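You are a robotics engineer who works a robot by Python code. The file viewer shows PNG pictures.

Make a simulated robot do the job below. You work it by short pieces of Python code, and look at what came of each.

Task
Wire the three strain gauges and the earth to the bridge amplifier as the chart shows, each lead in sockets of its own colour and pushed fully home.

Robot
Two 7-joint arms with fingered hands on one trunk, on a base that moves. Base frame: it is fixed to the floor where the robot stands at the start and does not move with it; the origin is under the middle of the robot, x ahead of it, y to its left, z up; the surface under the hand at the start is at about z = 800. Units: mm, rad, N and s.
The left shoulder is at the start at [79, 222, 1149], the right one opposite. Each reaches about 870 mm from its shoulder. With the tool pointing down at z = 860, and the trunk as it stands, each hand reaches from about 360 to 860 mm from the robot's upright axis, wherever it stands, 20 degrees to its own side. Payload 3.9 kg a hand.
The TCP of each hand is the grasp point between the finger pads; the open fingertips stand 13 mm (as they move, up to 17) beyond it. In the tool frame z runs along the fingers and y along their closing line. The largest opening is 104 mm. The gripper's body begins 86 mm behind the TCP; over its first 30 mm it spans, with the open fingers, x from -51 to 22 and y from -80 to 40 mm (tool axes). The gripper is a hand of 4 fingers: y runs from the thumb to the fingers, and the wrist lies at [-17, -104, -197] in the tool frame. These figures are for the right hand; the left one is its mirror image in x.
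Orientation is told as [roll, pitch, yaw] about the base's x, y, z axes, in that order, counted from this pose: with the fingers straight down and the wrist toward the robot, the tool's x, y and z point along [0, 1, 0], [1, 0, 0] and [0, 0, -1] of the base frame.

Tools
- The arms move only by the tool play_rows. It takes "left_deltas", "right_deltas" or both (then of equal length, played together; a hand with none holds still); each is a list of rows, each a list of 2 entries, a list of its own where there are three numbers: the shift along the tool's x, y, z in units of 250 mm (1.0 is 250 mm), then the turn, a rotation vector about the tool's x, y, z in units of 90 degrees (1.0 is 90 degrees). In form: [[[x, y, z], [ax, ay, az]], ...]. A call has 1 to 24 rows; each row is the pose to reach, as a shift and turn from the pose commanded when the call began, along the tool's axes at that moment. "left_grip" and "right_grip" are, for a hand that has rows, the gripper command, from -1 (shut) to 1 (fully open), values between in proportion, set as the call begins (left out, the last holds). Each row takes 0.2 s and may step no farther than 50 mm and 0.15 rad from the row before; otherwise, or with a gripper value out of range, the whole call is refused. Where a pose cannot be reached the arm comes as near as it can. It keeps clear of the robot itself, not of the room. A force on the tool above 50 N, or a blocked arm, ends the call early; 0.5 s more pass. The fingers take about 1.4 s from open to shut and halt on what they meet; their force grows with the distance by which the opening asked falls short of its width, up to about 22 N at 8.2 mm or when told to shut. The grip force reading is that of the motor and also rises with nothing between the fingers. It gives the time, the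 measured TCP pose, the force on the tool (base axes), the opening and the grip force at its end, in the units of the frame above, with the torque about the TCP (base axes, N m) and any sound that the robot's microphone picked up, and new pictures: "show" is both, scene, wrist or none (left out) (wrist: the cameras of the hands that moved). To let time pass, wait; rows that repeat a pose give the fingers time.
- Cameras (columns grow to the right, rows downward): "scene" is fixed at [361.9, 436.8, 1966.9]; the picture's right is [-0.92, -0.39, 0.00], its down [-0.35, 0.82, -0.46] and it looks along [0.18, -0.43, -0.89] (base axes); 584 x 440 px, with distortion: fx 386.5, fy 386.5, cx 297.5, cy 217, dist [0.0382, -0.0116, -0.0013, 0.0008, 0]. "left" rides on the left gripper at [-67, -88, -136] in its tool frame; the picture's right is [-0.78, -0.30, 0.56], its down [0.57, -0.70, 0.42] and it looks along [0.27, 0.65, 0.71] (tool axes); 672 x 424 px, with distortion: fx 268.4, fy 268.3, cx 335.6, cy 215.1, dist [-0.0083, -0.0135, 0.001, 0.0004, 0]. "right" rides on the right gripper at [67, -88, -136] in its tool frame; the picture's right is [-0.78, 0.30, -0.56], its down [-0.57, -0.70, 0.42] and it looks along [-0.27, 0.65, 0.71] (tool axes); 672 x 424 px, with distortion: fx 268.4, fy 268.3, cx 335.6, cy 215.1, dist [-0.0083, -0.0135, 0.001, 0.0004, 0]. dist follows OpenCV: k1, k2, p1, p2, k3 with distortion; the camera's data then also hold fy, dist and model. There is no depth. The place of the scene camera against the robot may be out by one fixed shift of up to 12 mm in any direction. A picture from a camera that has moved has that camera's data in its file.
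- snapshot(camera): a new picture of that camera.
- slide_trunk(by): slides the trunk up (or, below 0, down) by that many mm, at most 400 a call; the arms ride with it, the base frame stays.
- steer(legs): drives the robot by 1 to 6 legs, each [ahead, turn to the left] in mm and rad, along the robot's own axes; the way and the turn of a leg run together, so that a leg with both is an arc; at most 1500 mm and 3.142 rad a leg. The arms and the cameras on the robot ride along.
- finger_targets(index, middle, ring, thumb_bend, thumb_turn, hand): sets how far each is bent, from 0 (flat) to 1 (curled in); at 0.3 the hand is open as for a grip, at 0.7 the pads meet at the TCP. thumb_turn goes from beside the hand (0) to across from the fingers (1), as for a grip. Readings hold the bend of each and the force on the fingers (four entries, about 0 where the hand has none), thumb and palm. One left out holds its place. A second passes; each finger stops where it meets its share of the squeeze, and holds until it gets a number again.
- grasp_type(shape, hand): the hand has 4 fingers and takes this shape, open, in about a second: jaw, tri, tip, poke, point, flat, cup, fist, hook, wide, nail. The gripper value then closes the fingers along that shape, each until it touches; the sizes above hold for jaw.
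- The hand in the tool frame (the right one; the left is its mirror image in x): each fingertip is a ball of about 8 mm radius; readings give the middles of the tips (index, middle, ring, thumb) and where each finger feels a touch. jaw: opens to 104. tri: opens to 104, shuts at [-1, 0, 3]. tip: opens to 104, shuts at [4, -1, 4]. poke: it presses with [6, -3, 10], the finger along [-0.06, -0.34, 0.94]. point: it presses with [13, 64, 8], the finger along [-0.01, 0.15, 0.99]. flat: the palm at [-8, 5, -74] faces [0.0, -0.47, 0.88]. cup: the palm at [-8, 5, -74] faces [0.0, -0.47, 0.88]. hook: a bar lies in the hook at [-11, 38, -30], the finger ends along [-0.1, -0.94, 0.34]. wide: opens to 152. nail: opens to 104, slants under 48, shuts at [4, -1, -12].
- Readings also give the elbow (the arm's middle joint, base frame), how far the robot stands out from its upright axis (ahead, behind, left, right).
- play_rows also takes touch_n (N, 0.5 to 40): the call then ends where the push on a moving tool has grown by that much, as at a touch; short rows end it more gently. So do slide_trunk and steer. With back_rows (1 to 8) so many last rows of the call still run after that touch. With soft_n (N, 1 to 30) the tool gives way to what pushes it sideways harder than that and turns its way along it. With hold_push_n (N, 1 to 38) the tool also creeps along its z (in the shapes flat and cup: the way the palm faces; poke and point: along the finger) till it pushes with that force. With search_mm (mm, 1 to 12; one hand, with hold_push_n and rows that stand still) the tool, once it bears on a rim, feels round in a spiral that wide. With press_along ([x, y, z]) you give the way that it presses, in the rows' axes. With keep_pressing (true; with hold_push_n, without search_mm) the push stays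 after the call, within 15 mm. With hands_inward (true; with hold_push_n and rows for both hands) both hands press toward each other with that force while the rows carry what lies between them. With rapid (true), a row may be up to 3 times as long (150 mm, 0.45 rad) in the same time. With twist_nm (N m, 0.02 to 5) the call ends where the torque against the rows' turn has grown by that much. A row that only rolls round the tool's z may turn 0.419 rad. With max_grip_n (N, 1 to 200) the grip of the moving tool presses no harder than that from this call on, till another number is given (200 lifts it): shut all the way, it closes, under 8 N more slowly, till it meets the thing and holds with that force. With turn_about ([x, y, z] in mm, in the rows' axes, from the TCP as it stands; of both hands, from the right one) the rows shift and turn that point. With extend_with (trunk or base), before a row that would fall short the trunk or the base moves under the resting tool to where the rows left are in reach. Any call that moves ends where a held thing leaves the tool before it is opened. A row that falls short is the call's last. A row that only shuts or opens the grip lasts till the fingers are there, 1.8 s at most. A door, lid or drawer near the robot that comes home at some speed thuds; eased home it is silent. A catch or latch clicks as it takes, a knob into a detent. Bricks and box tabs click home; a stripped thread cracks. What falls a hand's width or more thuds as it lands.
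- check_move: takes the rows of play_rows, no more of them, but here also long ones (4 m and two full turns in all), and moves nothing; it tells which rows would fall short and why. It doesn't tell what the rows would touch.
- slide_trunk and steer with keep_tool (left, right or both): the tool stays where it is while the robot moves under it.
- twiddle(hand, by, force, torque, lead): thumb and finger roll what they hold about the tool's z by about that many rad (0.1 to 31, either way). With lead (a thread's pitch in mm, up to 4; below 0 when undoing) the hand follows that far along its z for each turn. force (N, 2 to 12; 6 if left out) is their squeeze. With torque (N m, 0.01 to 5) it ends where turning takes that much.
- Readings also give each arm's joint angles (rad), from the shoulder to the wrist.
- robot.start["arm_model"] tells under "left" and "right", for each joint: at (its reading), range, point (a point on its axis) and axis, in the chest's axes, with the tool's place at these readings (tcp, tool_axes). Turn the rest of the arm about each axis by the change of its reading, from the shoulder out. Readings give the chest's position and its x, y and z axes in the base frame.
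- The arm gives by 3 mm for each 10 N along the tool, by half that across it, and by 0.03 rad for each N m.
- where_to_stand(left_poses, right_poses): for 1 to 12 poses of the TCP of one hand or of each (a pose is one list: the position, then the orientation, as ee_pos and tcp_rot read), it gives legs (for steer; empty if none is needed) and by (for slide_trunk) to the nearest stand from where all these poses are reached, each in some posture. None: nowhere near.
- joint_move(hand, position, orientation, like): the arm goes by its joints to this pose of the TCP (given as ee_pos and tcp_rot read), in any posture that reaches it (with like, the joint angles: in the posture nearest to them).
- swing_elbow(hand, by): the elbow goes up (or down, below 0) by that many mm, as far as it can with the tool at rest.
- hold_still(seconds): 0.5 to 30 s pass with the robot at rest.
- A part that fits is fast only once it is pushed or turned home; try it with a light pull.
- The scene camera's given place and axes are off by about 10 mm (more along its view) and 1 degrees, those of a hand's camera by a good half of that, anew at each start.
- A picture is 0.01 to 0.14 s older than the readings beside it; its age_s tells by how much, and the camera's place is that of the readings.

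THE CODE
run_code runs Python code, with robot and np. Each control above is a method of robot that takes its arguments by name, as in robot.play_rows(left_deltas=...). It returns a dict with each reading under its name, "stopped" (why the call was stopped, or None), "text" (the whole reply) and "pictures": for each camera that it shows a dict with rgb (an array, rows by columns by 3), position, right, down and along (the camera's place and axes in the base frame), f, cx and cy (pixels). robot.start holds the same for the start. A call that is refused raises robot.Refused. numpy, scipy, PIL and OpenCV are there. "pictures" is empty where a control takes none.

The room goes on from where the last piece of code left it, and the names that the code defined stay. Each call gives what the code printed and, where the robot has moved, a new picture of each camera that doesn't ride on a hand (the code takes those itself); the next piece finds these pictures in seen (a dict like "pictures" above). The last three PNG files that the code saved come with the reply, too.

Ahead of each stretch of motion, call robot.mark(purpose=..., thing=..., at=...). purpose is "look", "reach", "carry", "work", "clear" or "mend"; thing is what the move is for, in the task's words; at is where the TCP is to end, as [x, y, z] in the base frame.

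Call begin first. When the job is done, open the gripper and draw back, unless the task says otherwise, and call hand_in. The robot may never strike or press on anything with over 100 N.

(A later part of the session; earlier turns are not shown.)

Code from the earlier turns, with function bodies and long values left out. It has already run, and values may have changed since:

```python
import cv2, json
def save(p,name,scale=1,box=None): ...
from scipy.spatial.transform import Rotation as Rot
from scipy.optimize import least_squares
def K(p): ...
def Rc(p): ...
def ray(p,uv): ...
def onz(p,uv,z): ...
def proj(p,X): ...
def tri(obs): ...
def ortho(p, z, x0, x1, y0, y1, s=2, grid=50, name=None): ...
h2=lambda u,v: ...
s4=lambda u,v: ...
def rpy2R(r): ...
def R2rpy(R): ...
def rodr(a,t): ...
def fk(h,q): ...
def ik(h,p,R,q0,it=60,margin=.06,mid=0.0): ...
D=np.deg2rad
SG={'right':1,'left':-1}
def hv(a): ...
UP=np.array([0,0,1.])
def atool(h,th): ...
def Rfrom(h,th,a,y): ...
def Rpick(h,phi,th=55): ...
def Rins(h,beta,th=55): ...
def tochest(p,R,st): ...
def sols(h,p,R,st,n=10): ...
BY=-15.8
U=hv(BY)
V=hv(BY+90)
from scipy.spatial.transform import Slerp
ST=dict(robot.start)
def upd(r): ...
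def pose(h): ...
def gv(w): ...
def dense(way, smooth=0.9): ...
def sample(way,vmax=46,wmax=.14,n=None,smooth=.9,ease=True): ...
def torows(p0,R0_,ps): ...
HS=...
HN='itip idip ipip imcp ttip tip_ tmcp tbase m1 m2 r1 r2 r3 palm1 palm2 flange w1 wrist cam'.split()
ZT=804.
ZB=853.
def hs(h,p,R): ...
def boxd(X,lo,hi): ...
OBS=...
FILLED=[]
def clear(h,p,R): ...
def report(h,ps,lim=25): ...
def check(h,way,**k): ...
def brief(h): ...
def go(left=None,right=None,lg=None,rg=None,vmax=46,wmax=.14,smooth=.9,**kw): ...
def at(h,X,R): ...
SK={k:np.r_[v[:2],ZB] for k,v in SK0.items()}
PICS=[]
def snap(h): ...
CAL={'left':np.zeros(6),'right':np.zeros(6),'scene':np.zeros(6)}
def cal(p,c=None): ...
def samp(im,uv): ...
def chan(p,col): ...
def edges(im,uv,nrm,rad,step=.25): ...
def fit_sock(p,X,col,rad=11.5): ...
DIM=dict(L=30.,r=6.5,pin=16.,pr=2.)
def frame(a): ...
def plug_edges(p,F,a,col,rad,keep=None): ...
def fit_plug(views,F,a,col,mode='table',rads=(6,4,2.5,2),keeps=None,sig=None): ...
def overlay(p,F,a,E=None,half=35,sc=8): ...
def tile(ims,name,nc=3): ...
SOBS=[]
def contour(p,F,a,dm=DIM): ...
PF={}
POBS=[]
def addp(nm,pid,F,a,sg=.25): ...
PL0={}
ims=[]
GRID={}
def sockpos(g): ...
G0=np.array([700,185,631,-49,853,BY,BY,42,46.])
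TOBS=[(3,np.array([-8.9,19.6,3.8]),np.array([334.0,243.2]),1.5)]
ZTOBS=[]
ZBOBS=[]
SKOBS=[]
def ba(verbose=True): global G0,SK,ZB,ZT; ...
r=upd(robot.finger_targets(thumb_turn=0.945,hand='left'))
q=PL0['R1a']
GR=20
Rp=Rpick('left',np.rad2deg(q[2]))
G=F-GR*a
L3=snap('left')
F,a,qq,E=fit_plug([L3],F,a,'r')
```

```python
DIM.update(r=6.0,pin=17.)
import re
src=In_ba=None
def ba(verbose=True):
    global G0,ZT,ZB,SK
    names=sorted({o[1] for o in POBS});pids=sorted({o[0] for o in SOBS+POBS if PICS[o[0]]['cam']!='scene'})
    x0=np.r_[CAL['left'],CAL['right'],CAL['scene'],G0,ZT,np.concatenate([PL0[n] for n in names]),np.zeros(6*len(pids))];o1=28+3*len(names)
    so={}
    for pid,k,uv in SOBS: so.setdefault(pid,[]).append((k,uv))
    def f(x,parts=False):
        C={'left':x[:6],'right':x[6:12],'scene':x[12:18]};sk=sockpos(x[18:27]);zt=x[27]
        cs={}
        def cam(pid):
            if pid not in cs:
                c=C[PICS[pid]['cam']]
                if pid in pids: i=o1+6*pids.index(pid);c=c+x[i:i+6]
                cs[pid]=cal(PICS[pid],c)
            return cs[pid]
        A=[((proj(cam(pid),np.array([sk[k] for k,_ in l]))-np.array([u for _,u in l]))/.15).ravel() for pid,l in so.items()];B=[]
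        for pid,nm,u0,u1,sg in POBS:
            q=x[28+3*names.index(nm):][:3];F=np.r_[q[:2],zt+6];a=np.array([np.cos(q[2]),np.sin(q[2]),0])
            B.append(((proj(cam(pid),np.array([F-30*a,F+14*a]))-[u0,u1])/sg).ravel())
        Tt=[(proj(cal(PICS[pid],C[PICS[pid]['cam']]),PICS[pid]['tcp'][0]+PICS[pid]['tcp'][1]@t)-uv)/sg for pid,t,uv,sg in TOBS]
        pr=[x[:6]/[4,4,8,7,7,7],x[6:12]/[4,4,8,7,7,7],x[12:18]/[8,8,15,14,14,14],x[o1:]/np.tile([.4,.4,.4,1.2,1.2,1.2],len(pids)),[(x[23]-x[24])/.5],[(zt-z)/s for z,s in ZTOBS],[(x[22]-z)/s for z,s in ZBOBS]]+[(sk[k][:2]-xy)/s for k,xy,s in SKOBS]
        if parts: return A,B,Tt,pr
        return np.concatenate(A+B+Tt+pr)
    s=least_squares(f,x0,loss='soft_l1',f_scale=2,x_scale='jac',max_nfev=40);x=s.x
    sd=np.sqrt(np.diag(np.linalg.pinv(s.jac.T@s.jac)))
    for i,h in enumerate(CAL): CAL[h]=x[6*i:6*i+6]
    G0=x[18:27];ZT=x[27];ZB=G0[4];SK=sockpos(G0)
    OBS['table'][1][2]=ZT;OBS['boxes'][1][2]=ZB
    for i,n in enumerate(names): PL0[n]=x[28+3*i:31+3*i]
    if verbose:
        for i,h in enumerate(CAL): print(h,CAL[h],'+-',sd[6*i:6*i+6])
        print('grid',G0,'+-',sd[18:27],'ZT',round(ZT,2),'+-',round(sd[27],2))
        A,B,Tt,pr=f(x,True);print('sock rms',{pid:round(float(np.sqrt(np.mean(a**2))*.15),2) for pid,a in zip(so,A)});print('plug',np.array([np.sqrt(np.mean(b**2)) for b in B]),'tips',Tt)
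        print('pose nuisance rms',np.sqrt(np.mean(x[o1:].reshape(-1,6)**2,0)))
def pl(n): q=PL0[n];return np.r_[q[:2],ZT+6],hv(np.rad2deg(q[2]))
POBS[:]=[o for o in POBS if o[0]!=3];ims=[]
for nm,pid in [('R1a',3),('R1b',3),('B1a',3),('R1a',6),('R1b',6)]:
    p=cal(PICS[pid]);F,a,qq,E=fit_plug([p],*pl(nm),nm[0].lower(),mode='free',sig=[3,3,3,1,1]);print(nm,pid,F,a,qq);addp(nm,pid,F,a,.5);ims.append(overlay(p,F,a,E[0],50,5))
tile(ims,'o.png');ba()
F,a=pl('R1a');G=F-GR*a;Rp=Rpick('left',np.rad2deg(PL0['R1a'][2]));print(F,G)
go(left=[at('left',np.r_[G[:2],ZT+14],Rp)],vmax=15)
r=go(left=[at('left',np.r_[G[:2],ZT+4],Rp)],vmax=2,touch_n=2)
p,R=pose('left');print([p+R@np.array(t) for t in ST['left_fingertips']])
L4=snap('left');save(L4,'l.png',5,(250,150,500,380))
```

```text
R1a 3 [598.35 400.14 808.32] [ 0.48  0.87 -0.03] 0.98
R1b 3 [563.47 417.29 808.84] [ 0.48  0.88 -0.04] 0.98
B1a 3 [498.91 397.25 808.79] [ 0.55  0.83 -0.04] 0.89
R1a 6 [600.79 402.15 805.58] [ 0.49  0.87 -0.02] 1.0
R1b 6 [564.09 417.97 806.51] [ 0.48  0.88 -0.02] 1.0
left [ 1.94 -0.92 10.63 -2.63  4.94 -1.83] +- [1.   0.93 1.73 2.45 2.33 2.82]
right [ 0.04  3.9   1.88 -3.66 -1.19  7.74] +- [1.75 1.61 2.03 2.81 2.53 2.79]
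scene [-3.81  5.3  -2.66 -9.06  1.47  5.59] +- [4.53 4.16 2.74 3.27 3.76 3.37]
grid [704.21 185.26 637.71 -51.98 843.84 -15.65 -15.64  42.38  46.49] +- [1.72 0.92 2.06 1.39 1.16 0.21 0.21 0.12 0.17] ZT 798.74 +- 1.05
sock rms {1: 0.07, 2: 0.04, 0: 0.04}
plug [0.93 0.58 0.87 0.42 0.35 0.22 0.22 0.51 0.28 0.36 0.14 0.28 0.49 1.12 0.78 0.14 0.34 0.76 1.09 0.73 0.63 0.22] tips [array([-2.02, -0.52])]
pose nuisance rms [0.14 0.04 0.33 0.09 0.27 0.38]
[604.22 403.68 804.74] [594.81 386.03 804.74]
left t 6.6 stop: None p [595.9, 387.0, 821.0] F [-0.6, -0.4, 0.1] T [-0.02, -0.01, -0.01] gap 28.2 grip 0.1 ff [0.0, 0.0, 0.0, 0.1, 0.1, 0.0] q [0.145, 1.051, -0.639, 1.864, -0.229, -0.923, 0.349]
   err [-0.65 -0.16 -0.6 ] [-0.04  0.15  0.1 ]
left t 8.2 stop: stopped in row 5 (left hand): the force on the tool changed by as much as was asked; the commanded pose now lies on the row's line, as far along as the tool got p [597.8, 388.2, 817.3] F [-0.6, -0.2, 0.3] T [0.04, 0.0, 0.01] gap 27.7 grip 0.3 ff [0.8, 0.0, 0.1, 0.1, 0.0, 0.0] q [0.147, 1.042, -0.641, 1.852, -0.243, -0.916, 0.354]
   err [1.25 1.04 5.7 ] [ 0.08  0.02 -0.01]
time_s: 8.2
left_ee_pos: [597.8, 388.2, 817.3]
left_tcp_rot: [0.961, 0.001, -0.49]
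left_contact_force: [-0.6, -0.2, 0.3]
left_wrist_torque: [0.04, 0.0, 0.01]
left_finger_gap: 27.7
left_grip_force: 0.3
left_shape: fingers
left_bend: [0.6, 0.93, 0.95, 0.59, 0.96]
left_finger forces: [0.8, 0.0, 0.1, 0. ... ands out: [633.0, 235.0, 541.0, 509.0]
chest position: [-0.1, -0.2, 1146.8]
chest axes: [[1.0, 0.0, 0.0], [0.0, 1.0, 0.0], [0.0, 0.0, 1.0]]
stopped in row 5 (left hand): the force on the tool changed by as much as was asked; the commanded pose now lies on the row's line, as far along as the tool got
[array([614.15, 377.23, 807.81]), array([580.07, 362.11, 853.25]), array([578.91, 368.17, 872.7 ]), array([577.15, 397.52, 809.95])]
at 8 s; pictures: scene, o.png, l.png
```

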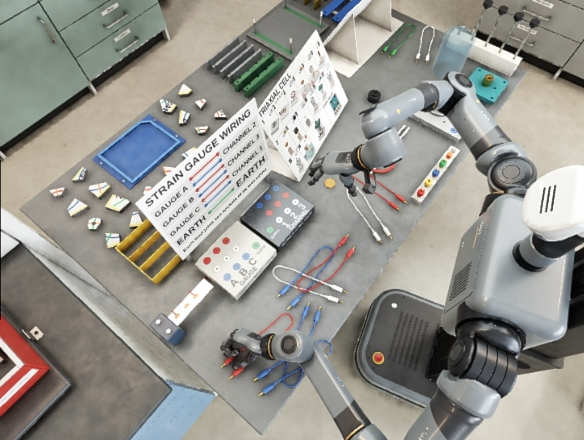

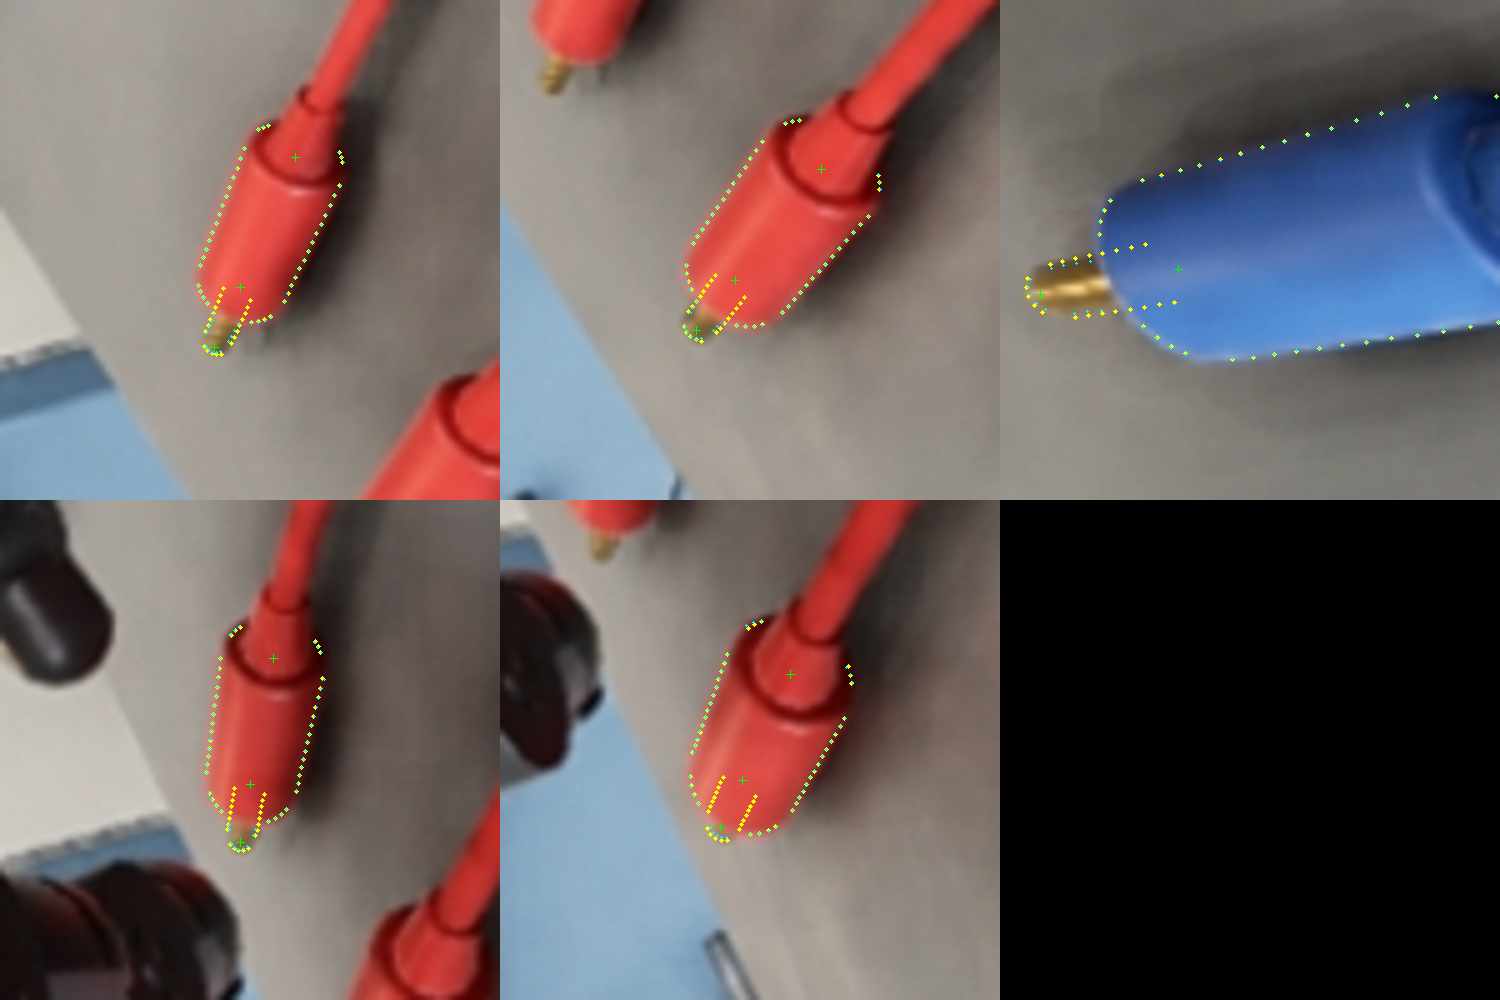

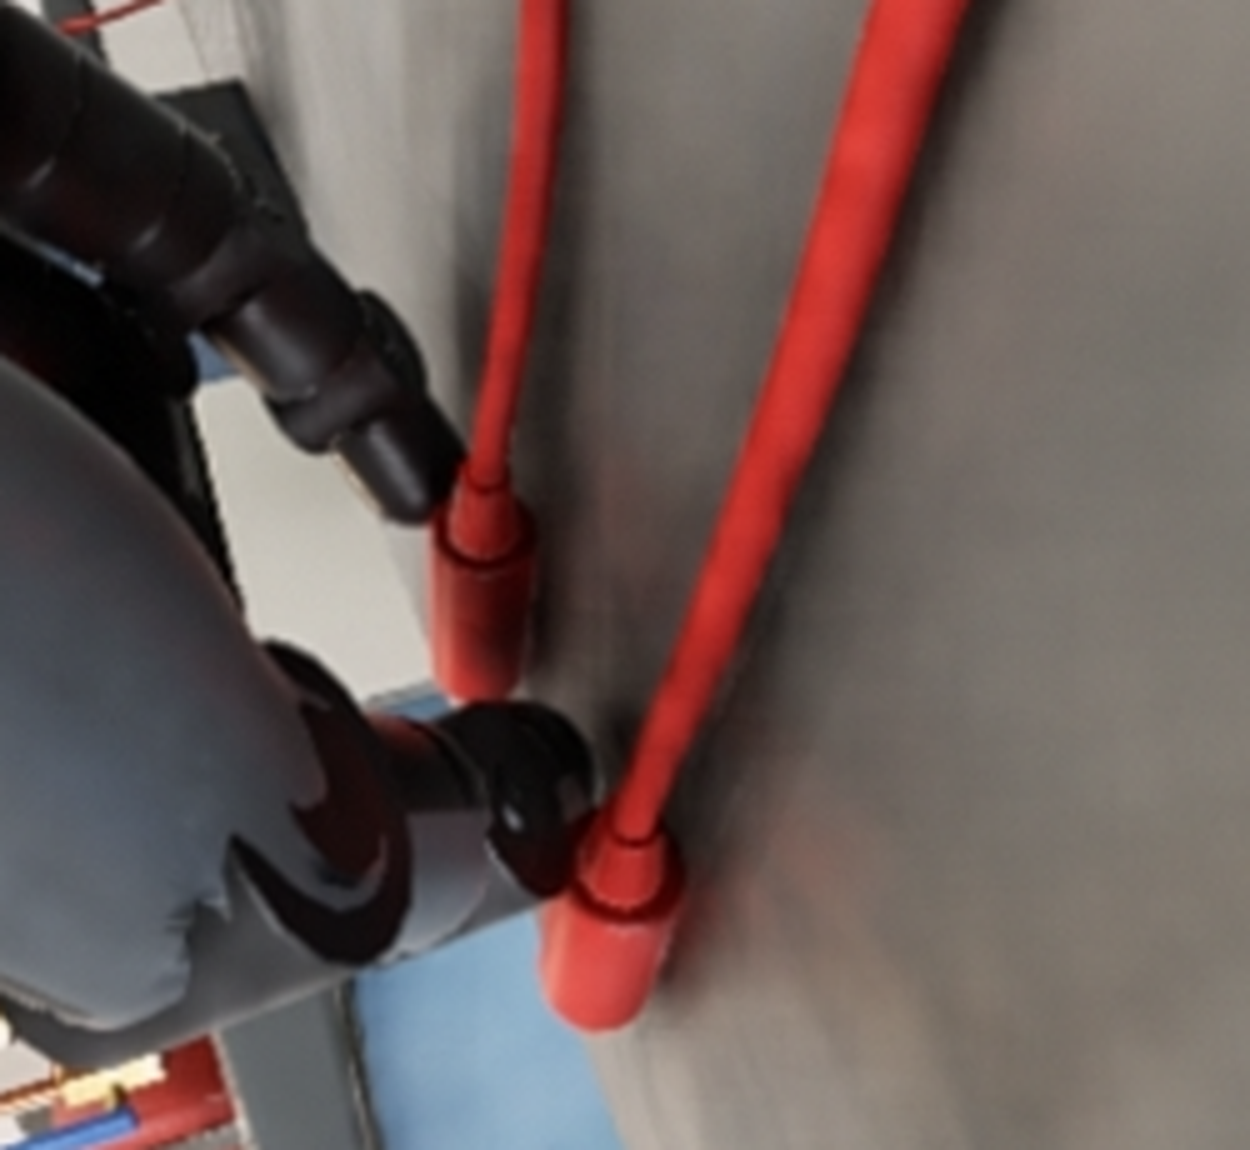

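```python
ZTOBS.append((799.9,.4))
r=upd(robot.finger_targets(index=.72,thumb_bend=.72,thumb_turn=0.935,hand='left'));print(r['text'])
L5=snap('left');save(L5,'l.png',6,(270,180,430,380))
```

```text
time_s: 9.3
left_ee_pos: [597.6, 388.1, 817.8]
left_tcp_rot: [0.961, 0.0, -0.49]
left_contact_force: [-1.1, 0.2, 2.0]
left_mean force: [-0.08, 0.21, 1.16]
left_wrist_torque: [0.01, -0.05, -0.04]
left_finger_gap: 8.1
left_grip_force: 6.9
left_shape: fingers
left_bend: [0.6, 0.93, 0.95, 0.73, 0.96]
left_finger forces: [8.0, 0.0, 0.0, 0.0, 5.5, 0.0]
left_fingertips: [[-7.9, 19.0, 5.9], [11.5, -3.4, -46.3], [30.2, -7.3, -53.5], [-9.1, -3.9, 1.6]]
left_touch: [[-11.0, 15.3, 8.3], -, -, [-10.2, 2.3, 4.5]]
left_joint angles: [0.147, 1.042, -0.641, 1.854, -0.243, -0.916, 0.354]
left_elbow: [129.3, 461.3, 993.6]
right_ee_pos: [493.8, -106.7, 1055.7]
right_tcp_rot: [-0.002, 0.0, 0.0]
right_contact_force: [-0.2, 0.1, 1.2]
right_mean force: [0.12, -0.32, -0.22]
right_wrist_torque: [-0.01, 0.0, 0.0]
right_finger_gap: 103.6
right_grip_force: 0.0
right_shape: jaw
right_bend: [0.3, 0.3, 0.3, 0.3, 0.98]
right_finger forces: [0.1, 0.0, 0.0, 0.0, 0.0, 0.1]
right_fingertips: [[11.1, 59.3, 2.7], [-11.2, 60.1, 3.8], [-35.4, 59.2, -0.1], [-0.2, -59.9, 0.9]]
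right_joint angles: [1.161, 1.168, -0.681, 2.084, -1.981, 1.623, -2.087]
right_elbow: [284.7, -435.2, 1163.2]
trunk travel left (down, up): [-599.0, 341.0]
robot x, y, heading: [1.1, -2.3, -0.001]
stands out: [633.0, 235.0, 541.0, 509.0]
chest position: [-0.3, -0.3, 1146.9]
chest axes: [[1.0, 0.0001, 0.0002], [-0.0001, 1.0, 0.0001], [-0.0002, -0.0001, 1.0]]
at 10 s; pictures: scene, l.png
```

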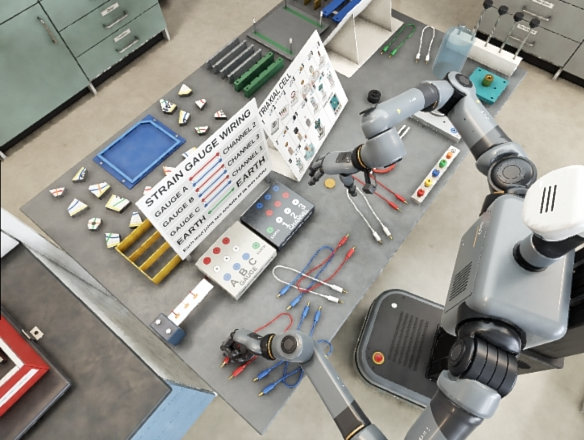

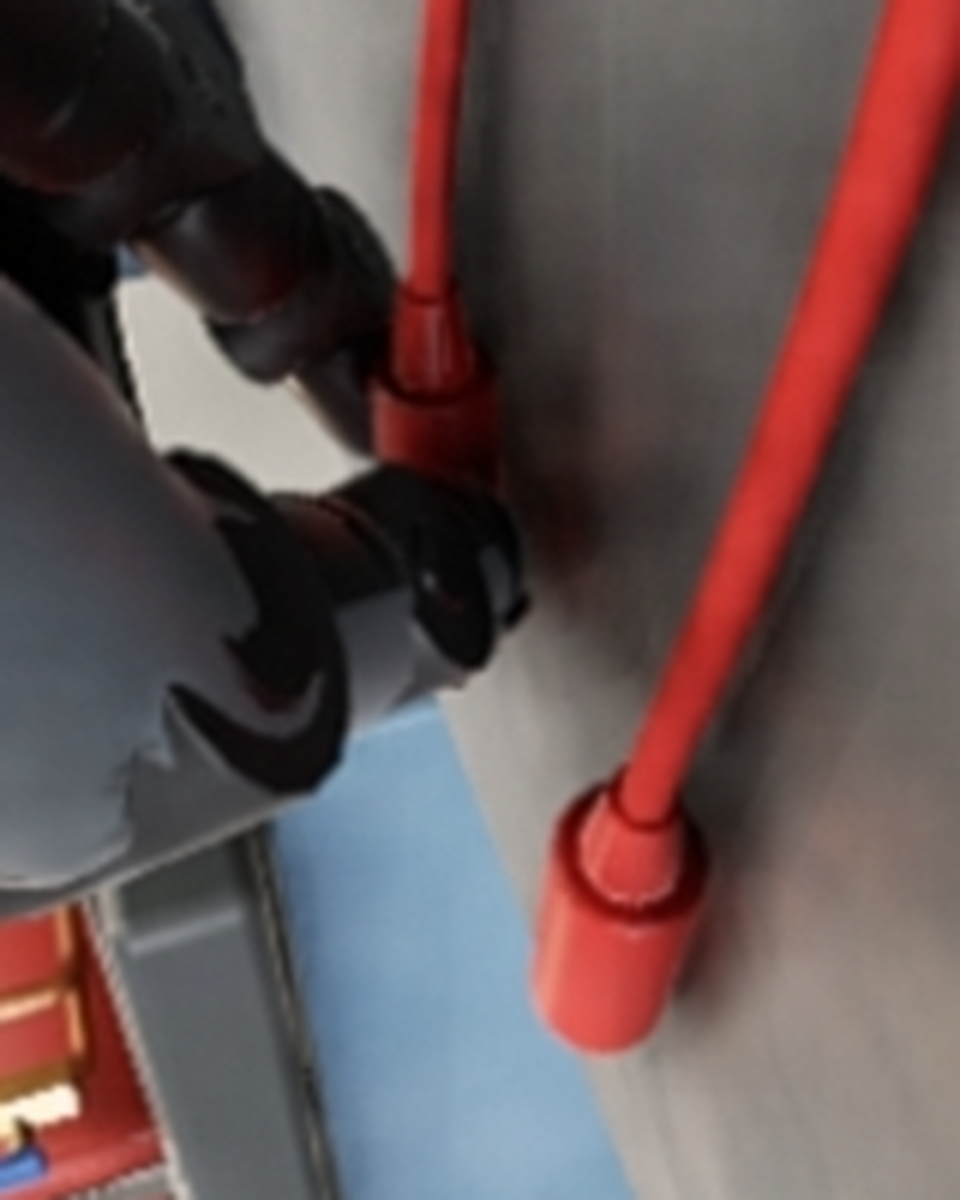

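```python
def fing(h): print(h,'bend',ST[h+'_bend'],'ff',ST[h+'_finger forces'],'tips',ST[h+'_fingertips'][0],ST[h+'_fingertips'][3],'touch',ST.get(h+'_touch'),'gap',ST[h+'_finger_gap'],'F',ST.get(h+'_mean force'))
r=upd(robot.finger_targets(index=.8,thumb_bend=.85,hand='left'));fing('left')
robot.mark(purpose='carry',thing='red lead, first plug',at=(SK['Ar']+[0,0,20]).tolist())
p,R=pose('left');r=go(left=[(p+[0,0,40],R)],vmax=20);fing('left')
L6=snap('left');save(L6,'l.png',6,(270,180,430,380))
```

```text
left bend [0.56, 0.93, 0.95, 0.74, 0.97] ff [13.2, 0.1, 0.1, 0.0, 9.9, 0.1] tips [-9.1, 22.4, 6.3] [-9.6, 2.8, -1.6] touch [[-11.0, 19.6, 6.4], None, None, [-11.0, 6.8, 1.8]] gap 6.4 F [-0.53, 0.27, 2.6]
left t 11.7 stop: None p [598.1, 387.9, 859.1] F [0.0, 0.2, 0.0] T [-0.01, -0.01, 0.0] gap 6.1 grip 10.2 ff [10.5, 0.0, 0.1, 0.0, 9.6, 0.0] q [0.164, 1.101, -0.597, 1.948, -0.136, -0.981, 0.295]
   err [ 0.3 -0.7  0.9] [-0.02  0.21 -0.  ]
left bend [0.57, 0.93, 0.95, 0.75, 0.97] ff [10.5, 0.0, 0.1, 0.0, 9.6, 0.0] tips [-9.1, 22.4, 6.3] [-9.6, 2.5, -2.1] touch [[-10.5, 18.0, 4.6], None, None, [-11.3, 7.2, 2.5]] gap 6.1 F [-0.53, 0.27, 2.6]
at 12 s; pictures: scene, l.png
```

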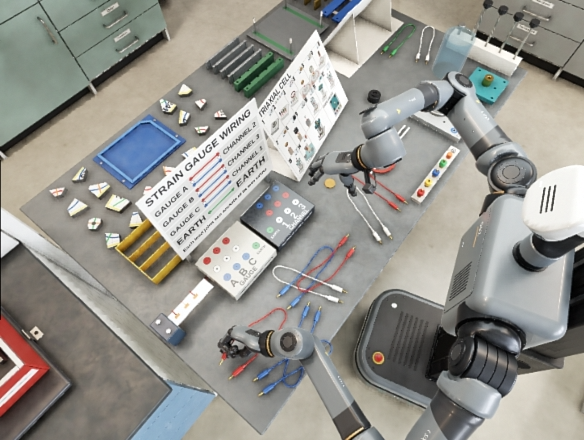

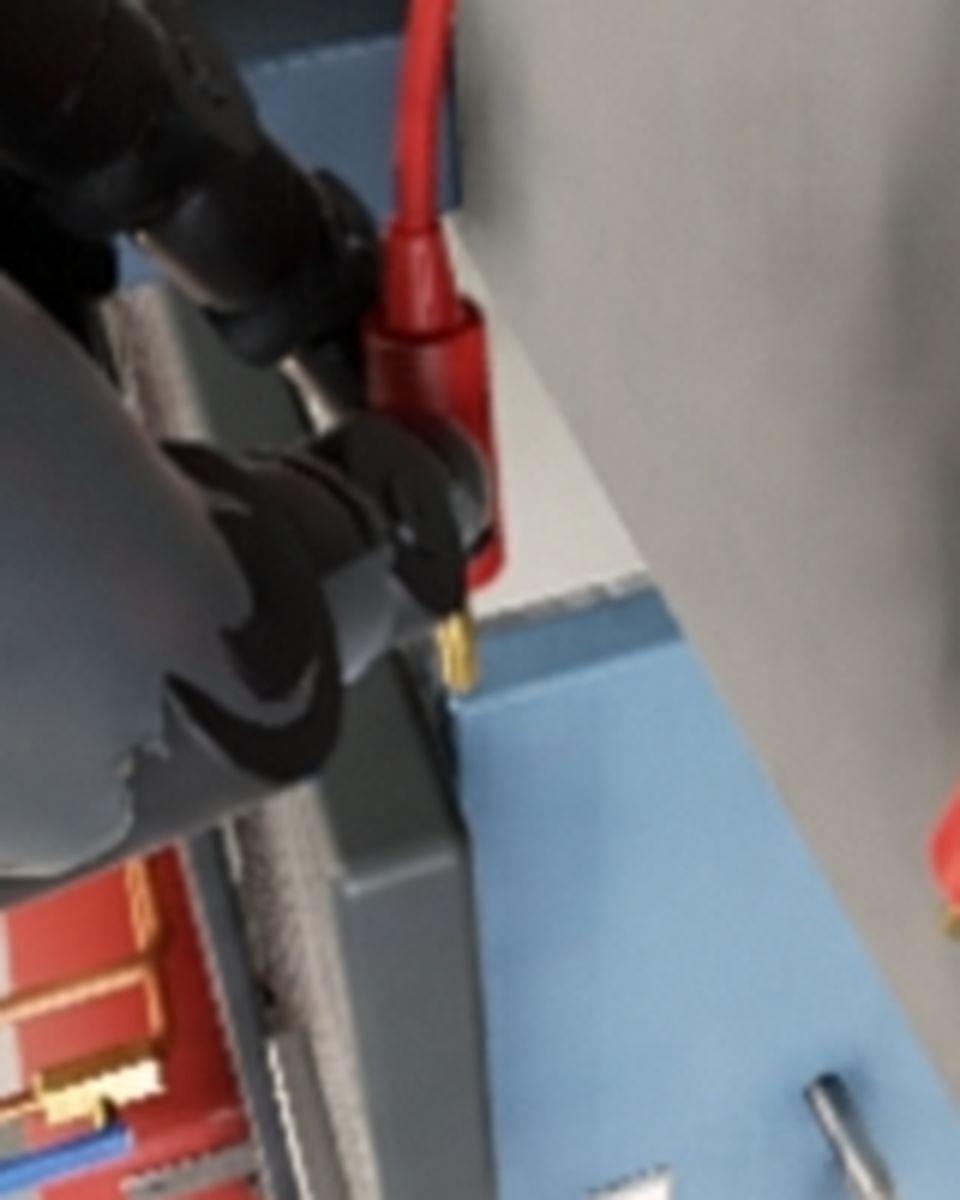

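```python
def maskkeep(p,col,thr=25):
    # keep only outline points whose inner side has the plug's colour
    return None
def plug_edges(p,F,a,col,rad,keep=None):
    P,N,T,Sx=contour(p,F,a);uv=proj(p,P);tg=proj(p,P+.3*N)-uv;n=np.c_[tg[:,1],-tg[:,0]];n/=np.linalg.norm(n,axis=1)[:,None]
    cs=np.where(T==2,-DIM['L']/2,np.where(T==3,DIM['pin']-4,Sx));n*=np.sign(((uv-proj(p,F+cs[:,None]*a))*n).sum(1))[:,None]
    e,g=edges(chan(p,col),uv,n,rad);e2,g2=edges(chan(p,'gold'),uv,n,min(rad,3));pin=(T==1)|(T==3)
    w=np.where(pin,.7*np.clip((g2-3)/10,0,1),np.clip((g-3)/(.6*np.percentile(g[~pin],80)+1e-6),0,1));e[pin]=e2[pin]
    hull=cv2.convexHull(uv[~pin].astype(np.float32))
    for i in np.where(pin)[0]:
        if cv2.pointPolygonTest(hull,(float(uv[i,0]),float(uv[i,1])),True)>-1.2: w[i]=0
    if keep is not None:
        for poly in keep:
            poly=np.array(poly,np.float32)
            for i in range(len(w)):
                if cv2.pointPolygonTest(poly,(float(uv[i,0]),float(uv[i,1])),True)>-.5: w[i]=0
    return e,n,w
def fit_held(views,h,Ft,at_,col,keeps=None,center=None,csig=1.,rads=(5,3.5,2.5,2),asig=10):
    # pose in the tool frame; views carry their own hand pose under 'hp'
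    F0=np.array(Ft,float);a0=np.array(at_,float);a0/=np.linalg.norm(a0);e1,e2=frame(a0)
    def mk(x): aa=a0+(e1*x[3]+e2*x[4])/30;aa/=np.linalg.norm(aa);return F0+x[:3],aa
    W=lambda p,x:(p['hp'][0]+p['hp'][1]@mk(x)[0],p['hp'][1]@mk(x)[1])
    x=np.zeros(5)
    for rad in rads:
        E=[plug_edges(p,*W(p,x),col,rad*(.6 if p['cam']=='scene' else 1),keeps[i] if keeps else None) for i,p in enumerate(views)]
        def f(x):
            o=[((proj(p,contour(p,*W(p,x))[0])-e)*n).sum(1)*w*p.get('wt',1) for p,(e,n,w) in zip(views,E)]+[x/[10,10,10,asig,asig]]
            if center is not None: F,a=mk(x);o.append(np.cross(center-F,a)/csig)
            return np.concatenate(o)
        s=least_squares(f,x,loss='cauchy',f_scale=rad/5);x=s.x
    F,a=mk(x);ims=[overlay(p,*W(p,x),e,*((15,18) if p['cam']=='scene' else (int(np.clip(9000/np.linalg.norm(p['position']-W(p,x)[0]),18,55)),int(560/2/int(np.clip(9000/np.linalg.norm(p['position']-W(p,x)[0]),18,55)))))) for p,e in zip(views,E)]
    print('held F',F,'a',a,'tip',F+17*a,'theta',round(np.rad2deg(np.arctan2(a[2],abs(a[0]))),1),'side',round(np.rad2deg(np.arcsin(a[1])),1), 'grip s',None if center is None else round(float((F-center)@a),1))
    return F,a,ims
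def tc(h):
    t=ST[h+'_touch'];return (np.array(t[0])+np.array(t[3]))/2
L6['hp']=pose('left');S6=snap('scene');S6['hp']=pose('left')
c6=lambda u,v:((u+.5)/6-.5+270,(v+.5)/6-.5+180)
thumbpoly=[c6(*q) for q in [(340,400),(440,405),(490,450),(495,530),(470,560),(465,610),(340,640)]]
a0=np.array([.574,-.25,.8]);a0/=np.linalg.norm(a0)
Ft,at_,ims=fit_held([L6],'left',tc('left')+19*a0,a0,'r',[[thumbpoly]],tc('left'))
p,R=pose('left');ims.append(overlay(S6,p+R@Ft,R@at_,None,15,18));tile(ims,'o.png')
```

```text
held F [-4.96  5.82 19.31] a [ 0.52 -0.33  0.79] tip [ 3.97  0.24 32.66] theta 56.2 side -19.2 grip s 17.7
at 12 s; pictures: o.png
```

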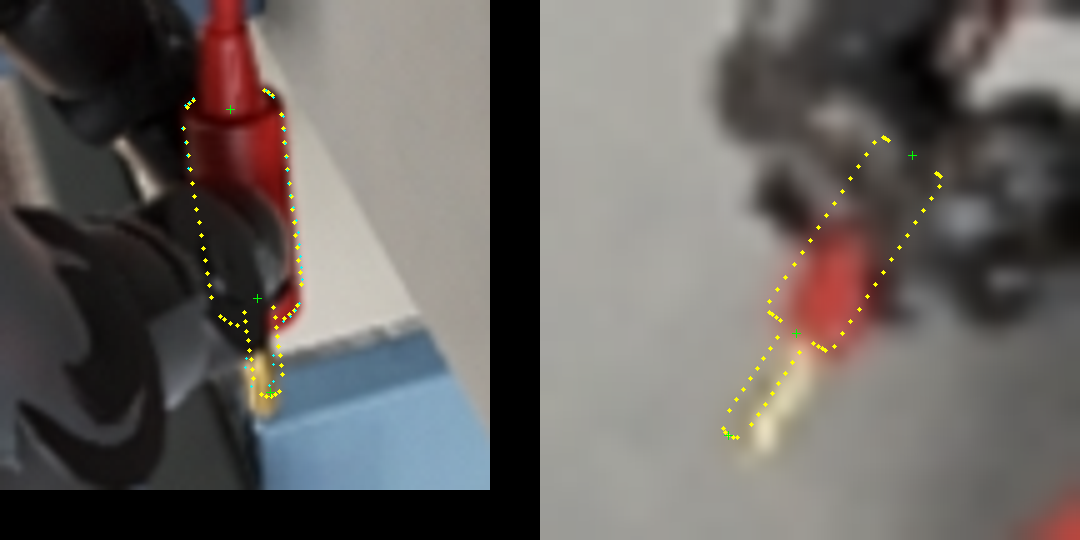

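```python
a0=np.array([.5,-.42,.76]);a0/=np.linalg.norm(a0)
Ft,at_,ims=fit_held([L6],'left',tc('left')+19*a0+[-.5,0,0],a0,'r',[[thumbpoly]],tc('left'),csig=1.5)
p,R=pose('left');ims.append(overlay(S6,p+R@Ft,R@at_,None,15,18));tile(ims,'o.png')
def Rhold(a,beta):
    y=np.array([0,1.,0]);y=y-(y@a)*a;y/=np.linalg.norm(y);Y=hv(beta+BY)
    return np.c_[-UP,Y,np.cross(-UP,Y)]@np.c_[a,y,np.cross(a,y)].T
def over(k,Ft,a,beta,hgt):
    # hgt: pin tip above the box top (-17 is home)
    R=Rhold(a,beta);return (SK[k]+[0,0,hgt]-R@(Ft+17*a),R)
for b in (20,35,50,65):
    print(b,end=' ');report('left',[over('Ar',Ft,at_,b,-17)],45)
p,R=pose('left');T=over('Ar',Ft,at_,45,25)
mid=((p+T[0])/2+[-20,0,70],Slerp([0,1],Rot.from_matrix([R,T[1]]))(.55).as_matrix())
way=[mid,(T[0]+[-15,10,35],T[1]),T];check('left',way);
```

```text
held F [-5.17  3.12 16.64] a [ 0.54 -0.38  0.75] tip [ 4.08 -3.29 29.39] theta 54.0 side -22.1 grip s 16.5
20 left 1 rows {'table': (40.5, 'ttip', 0), 'boxes': (-4.6, 'ttip', 0), 'beam': (-27.3, 'r2', 0), 'chart': (25.4, 'itip', 0)}
35 left 1 rows {'table': (40.5, 'ttip', 0), 'boxes': (-4.6, 'ttip', 0), 'beam': (-27.3, 'r2', 0), 'chart': (27.4, 'itip', 0)}
50 left 1 rows {'table': (40.5, 'ttip', 0), 'boxes': (-4.6, 'ttip', 0), 'beam': (-27.3, 'r2', 0), 'chart': (29.8, 'itip', 0)}
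65 left 1 rows {'table': (40.5, 'ttip', 0), 'boxes': (-4.6, 'ttip', 0), 'beam': (-24.1, 'r1', 0), 'chart': (32.2, 'itip', 0)}
left 14 rows {'beam': (14.5, 'itip', 13)}
every row is in reach
left fingertips at the last pose, as now bent (base frame): [[795.0, 171.0, 902.0], [742.0, 195.0, 921.0], [731.0, 212.0, 915.0], [775.0, 166.0, 901.0]]
at 12 s; pictures: scene, o.png
```

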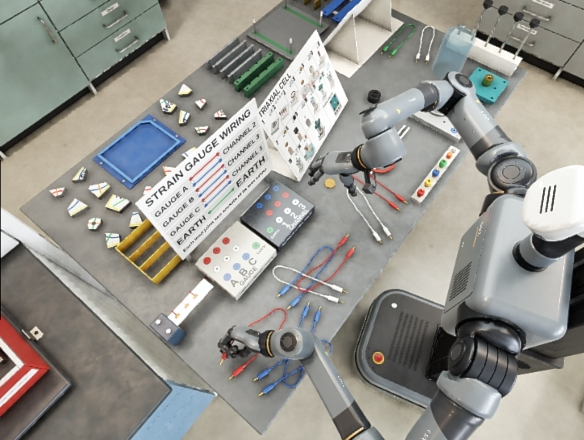

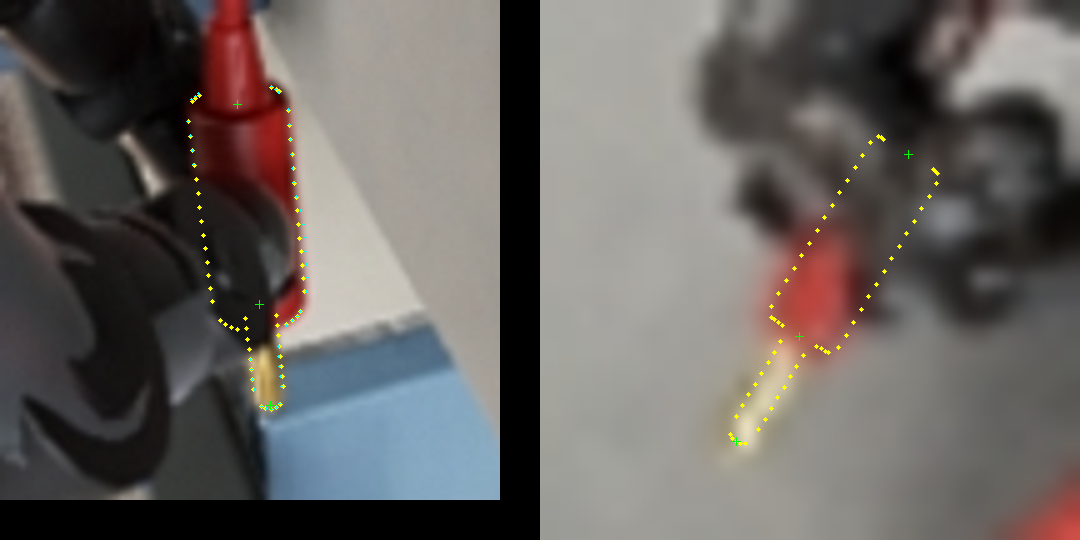

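```python
Lc,Rc0,Sc=cal(PICS[1]),cal(PICS[2]),cal(PICS[0])
for nm,o in [('beam near',[(Lc,h2(817,355)),(Rc0,h2(243,92)),(Sc,s4(375,826))]),('beam far',[(Lc,h2(807,319)),(Rc0,h2(297,85)),(Sc,s4(337,793))]),
 ('beam root near',[(Lc,h2(666,420)),(Sc,s4(228,985))]),
 ('chart BL',[(Lc,h2(787,245)),(Rc0,h2(403,73)),(Sc,s4(250,718))]),('chart TR',[(Rc0,h2(1090,183)),(Sc,s4(537,72))]),
 ('FL',[(Lc,h2(872,420)),(Rc0,h2(169,150))]),('FR',[(Lc,h2(1179,306)),(Rc0,h2(366,360))]),('BR',[(Lc,h2(1053,157)),(Rc0,h2(532,278))]),('ampFR',[(Rc0,h2(577,575)),(Sc,s4(779,500))]),
 ('triax',[(Rc0,h2(682,543)),(Sc,s4(715,405))])]:
    X,e=tri(o);print(nm,X,'uv',round(X@U),round(X@V),np.round(e,1))
print({k:(round(v@U),round(v@V)) for k,v in SK.items()})
X=onz(Sc,s4(62,497),1170);print('chart TL',X,X@U,X@V)
```

```text
beam near [721.01 230.67 862.03] uv 631 418 [0.3 0.7 0.2]
beam far [758.64 219.46 862.84] uv 670 418 [0.1 0.3 0.2]
beam root near [762.56 369.55 860.69] uv 633 563 [0.5 0.3]
chart BL [847.59 192.62 865.01] uv 763 416 [0.7 0.7 0.1]
chart TR [ 773.84 -229.8  1164.89] uv 807 -10 [2.9 1.2]
FL [654.88 227.26 845.16] uv 568 397 [0.4 0.5]
FR [604.61  48.55 845.12] uv 569 211 [0.4 0.4]
BR [761.47   4.17 843.99] uv 732 211 [0.7 0.6]
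ampFR [ 550.44 -145.25  847.8 ] uv 569 10 [0.1 0. ]
triax [ 645.34 -235.65  804.56] uv 685 -51 [0.1 0. ]
{'Ab': (627, 370), 'Aw': (670, 370), 'Ar': (712, 370), 'Bb': (627, 328), 'Bw': (670, 328), 'Br': (712, 328), 'Cb': (627, 285), 'Cw': (670, 285), 'Cr': (712, 285), 'Gg': (628, 239), 'Eg': (628, 170), '1w': (628, 124), '1r': (670, 124), '1b': (713, 124), '2w': (628, 81), '2r': (670, 81), '2b': (713, 81), '3w': (628, 39), '3r': (670, 39), '3b': (713, 39)}
chart TL [ 884.81  184.56 1170.  ] 801.1299980484397 418.5007553254976
at 12 s; pictures: none, as the robot has not moved
```

```python
OBS['beam']=([629,416,855],[672,570,864]);OBS['post']=([610,555,0],[695,605,880]);OBS['boxes']=([568,10,0],[733,398,ZB]);OBS['tray']=([770,350,0],[900,520,850])
HS0=HS.copy()
def hs(h,p,R):
    X=HS[:,:3]*[SG[h],1,1];t=np.array(ST[h+'_fingertips'])
    if np.linalg.norm(t[0]-t[3])<32:
        di=t[0]-X[0];dt=t[3]-X[4];X[0]+=di;X[1]+=.7*di;X[2]+=.4*di;X[4]+=dt;X[5]+=.7*dt;X[6]+=.4*dt
    return X@R.T+p
def clear(h,p,R):
    X=hs(h,p,R);B=np.c_[X@U,X@V,X[:,2]];o={}
    for k,(lo,hi) in OBS.items(): o[k]=boxd(B,lo,hi)-HS[:,3]
    o['chart']=np.maximum(((761+(B[:,2]-865)*.135)-B[:,0])*.99,np.maximum(np.maximum(-15-B[:,1],B[:,1]-422),B[:,2]-1175))-HS[:,3]
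    o['triax']=np.maximum(625+(X[:,2]-805)*.25-X[:,0],np.maximum(X[:,1]+230,np.maximum(-720-X[:,1],X[:,2]-1130)))-HS[:,3]
    for k in FILLED:
        s=SK[k];dz=np.maximum(X[:,2]-(s[2]+34),0);o['plug'+k]=np.hypot(np.linalg.norm(X[:,:2]-s[:2],axis=1),dz)-6-HS[:,3]
    return o
for b in (0,10,20,35,50,65,80,95):
    print(b,end=' ');report('left',[over('Ar',Ft,at_,b,-17)],45)
```

```text
0 left 1 rows {'boxes': (8.2, 'ttip', 0), 'beam': (3.5, 'tmcp', 0), 'post': (42.8, 'w1', 0), 'tray': (35.2, 'r1', 0), 'chart': (23.1, 'r1', 0)}
10 left 1 rows {'boxes': (8.2, 'ttip', 0), 'beam': (9.4, 'tmcp', 0), 'tray': (38.3, 'itip', 0), 'chart': (27.1, 'itip', 0)}
20 left 1 rows {'boxes': (8.2, 'ttip', 0), 'beam': (2.8, 'r2', 0), 'tray': (39.4, 'itip', 0), 'chart': (28.2, 'itip', 0)}
35 left 1 rows {'boxes': (8.2, 'ttip', 0), 'beam': (-6.7, 'r2', 0), 'tray': (41.6, 'itip', 0), 'chart': (30.5, 'itip', 0)}
50 left 1 rows {'boxes': (8.2, 'ttip', 0), 'beam': (-3.9, 'r1', 0), 'tray': (44.6, 'itip', 0), 'chart': (33.4, 'itip', 0)}
65 left 1 rows {'boxes': (8.2, 'ttip', 0), 'beam': (-2.6, 'r1', 0), 'chart': (36.9, 'itip', 0)}
80 left 1 rows {'boxes': (8.2, 'ttip', 0), 'beam': (10.3, 'r1', 0), 'chart': (40.5, 'itip', 0)}
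95 left 1 rows {'boxes': (8.2, 'ttip', 0), 'beam': (25.2, 'r1', 0), 'chart': (44.1, 'itip', 0)}
at 12 s; pictures: none, as the robot has not moved
```

```python
p,R=pose('left');T=over('Ar',Ft,at_,88,22)
sl=Slerp([0,1],Rot.from_matrix([R,T[1]]))
way=[(p*.6+T[0]*.4+[-25,0,65],sl(.5).as_matrix()),(T[0]+[-25,10,35],sl(.95).as_matrix()),T];ps=check('left',way)
```

```text
left 16 rows {}
every row is in reach
left fingertips at the last pose, as now bent (base frame): [[786.0, 176.0, 899.0], [731.0, 157.0, 918.0], [711.0, 162.0, 912.0], [775.0, 158.0, 898.0]]
at 12 s; pictures: scene
```

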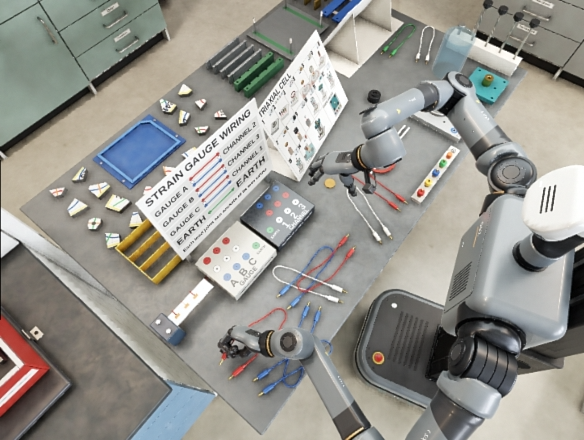

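```python
def occl(cam,h,p,R,X):
    C=np.array(cam['position']);d=X-C;L=np.linalg.norm(d);d/=L;Hs=hs(h,p,R);t=np.clip((Hs-C)@d,0,L-4)
    m=np.linalg.norm(C+t[:,None]*d-Hs,axis=1)-HS[:,3];return round(float(m.min()),1),HN[m.argmin()]
Rc0=cal(PICS[2])
for i,(p,R) in enumerate(ps):
    X=p+R@(Ft+10*at_);v=R.T@(X-Rc0['position']);print(i,X,proj(Rc0,X),occl(Rc0,'left',p,R,X),round(np.linalg.norm(v)),v/np.linalg.norm(v))
```

```text
0 [609.99 398.58 850.73] [-14.69  29.36] (1.3, 'ttip') 593 [ 0.03 -0.04  1.  ]
1 [615.7  385.31 860.24] [-15.04  21.53] (-0.1, 'ttip') 580 [ 0.09 -0.01  1.  ]
2 [621.55 371.91 869.82] [-13.05  14.31] (-1.0, 'ttip') 567 [0.15 0.03 0.99]
3 [627.53 358.41 879.5 ] [-8.87  7.67] (-1.2, 'ttip') 554 [0.19 0.07 0.98]
4 [633.64 344.82 889.28] [-2.68  1.58] (-2.2, 'tip_') 542 [0.23 0.12 0.97]
5 [639.9  331.17 899.18] [ 5.33 -4.02] (-4.1, 'tip_') 529 [0.26 0.17 0.95]
6 [646.65 317.22 908.77] [15.29 -8.92] (-5.7, 'tip_') 517 [0.27 0.23 0.93]
7 [656.57 301.12 914.65] [ 30.17 -10.53] (-7.0, 'tip_') 508 [0.27 0.28 0.92]
8 [671.37 281.69 914.65] [52.96 -5.79] (-7.7, 'tip_') 503 [0.23 0.33 0.91]
9 [687.71 261.29 913.  ] [78.9   2.04] (-7.2, 'tip_') 500 [0.19 0.36 0.91]
10 [704.21 240.88 911.43] [104.68  10.53] (-9.7, 'tmcp') 499 [0.15 0.38 0.91]
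11 [720.78 220.55 910.03] [129.33  18.98] (-14.0, 'wrist') 499 [0.1  0.39 0.91]
12 [737.47 200.33 908.63] [152.52  27.15] (-24.7, 'wrist') 500 [0.05 0.39 0.92]
13 [755.84 180.72 903.26] [174.16  36.83] (-30.9, 'wrist') 507 [0.01 0.37 0.93]
14 [774.89 167.82 885.96] [188.78  49.37] (-27.1, 'wrist') 525 [-0.01  0.33  0.94]
15 [785.83 162.4  872.84] [194.88  56.71] (-23.7, 'flange') 538 [-0.01  0.31  0.95]
at 12 s; pictures: none, as the robot has not moved
```

```python
Rm=Rhold(at_,15);Xm=np.array([690,205,915.]);M=(Xm-Rm@(Ft+17*at_),Rm)
p,R=pose('left');sl=Slerp([0,1],Rot.from_matrix([R,Rm]))
X=Xm+[0,0,8];print(proj(Rc0,X),occl(Rc0,'left',*M,X))
way=[(p*.55+M[0]*.45+[0,0,40],sl(.45).as_matrix()),M];ps=check('left',way)
r=go(left=way);fing('left')
L7=snap('left');R7=snap('right');S7=snap('scene')
for q in (L7,R7,S7): q['hp']=pose('left')
save(L7,'l.png',2);save(R7,'r.png',4,(0,0,336,212))
Ft,at_,ims=fit_held([L7,R7],'left',Ft,at_,'r',[[thumbpoly],None],tc('left'),csig=3)
p,R=pose('left');ims.append(overlay(S7,p+R@Ft,R@at_,None,15,18));tile(ims,'o.png')
```

```text
[121.64  24.26] (14.8, 'ttip')
left 13 rows {}
every row is in reach
left fingertips at the last pose, as now bent (base frame): [[703.0, 208.0, 948.0], [669.0, 255.0, 967.0], [667.0, 275.0, 961.0], [683.0, 213.0, 947.0]]
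left t 14.1 stop: stopped in row 11 (left hand): the held thing left the tool; the commanded pose is now the measured one p [658.3, 263.1, 936.9] F [-0.9, 0.5, -1.3] T [0.02, 0.02, 0.0] gap 0.0 grip 0.1 ff [0.0, 0.0, 0.0, 0.0, 0.1, 0.0] q [0.332, 0.953, -0.284, 1.904, 0.831, -0.819, 0.442]
   err [-25.08  44.05  -3.59] [24.03 -1.44 -0.99]
time_s: 14.1
left_ee_pos: [658.3, 263.1, 936.9]
left_tcp_rot: [-0.176, -0.366, -0.2]
left_contact_force: [-0.9, 0.5, -1.3]
left_wrist_torque: [0.02, 0.02, 0.0]
left_finger_gap: 0.0
left_grip_force: 0.1
left_shape: fingers
left_bend: [0.62, 0.93, 0.95, 0.8, 0.96]
left_finger forces: [0.0, 0.0, 0.0, 0 ... , y, heading: [1.1, -2.3, -0.001]
stands out: [696.0, 235.0, 527.0, 509.0]
chest position: [-0.4, -0.1, 1145.7]
chest axes: [[1.0, 0.0001, 0.0006], [-0.0001, 1.0, -0.0002], [-0.0006, 0.0002, 1.0]]
stopped in row 11 (left hand): the held thing left the tool; the commanded pose is now the measured one
left bend [0.62, 0.93, 0.95, 0.8, 0.96] ff [0.0, 0.0, 0.0, 0.0, 0.1, 0.0] tips [-7.8, 16.2, 4.7] [-9.8, 7.4, -3.6] touch [[-10.5, 18.0, 4.6], None, None, [-11.3, 7.2, 2.5]] gap 0.0 F [-0.53, 0.27, 2.6]
held F [-5.58  4.57 17.35] a [ 0.56 -0.41  0.72] tip [ 3.96 -2.42 29.56] theta 52.0 side -24.3 grip s 16.2
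at 14 s; pictures: scene, l.png, r.png, o.png
```

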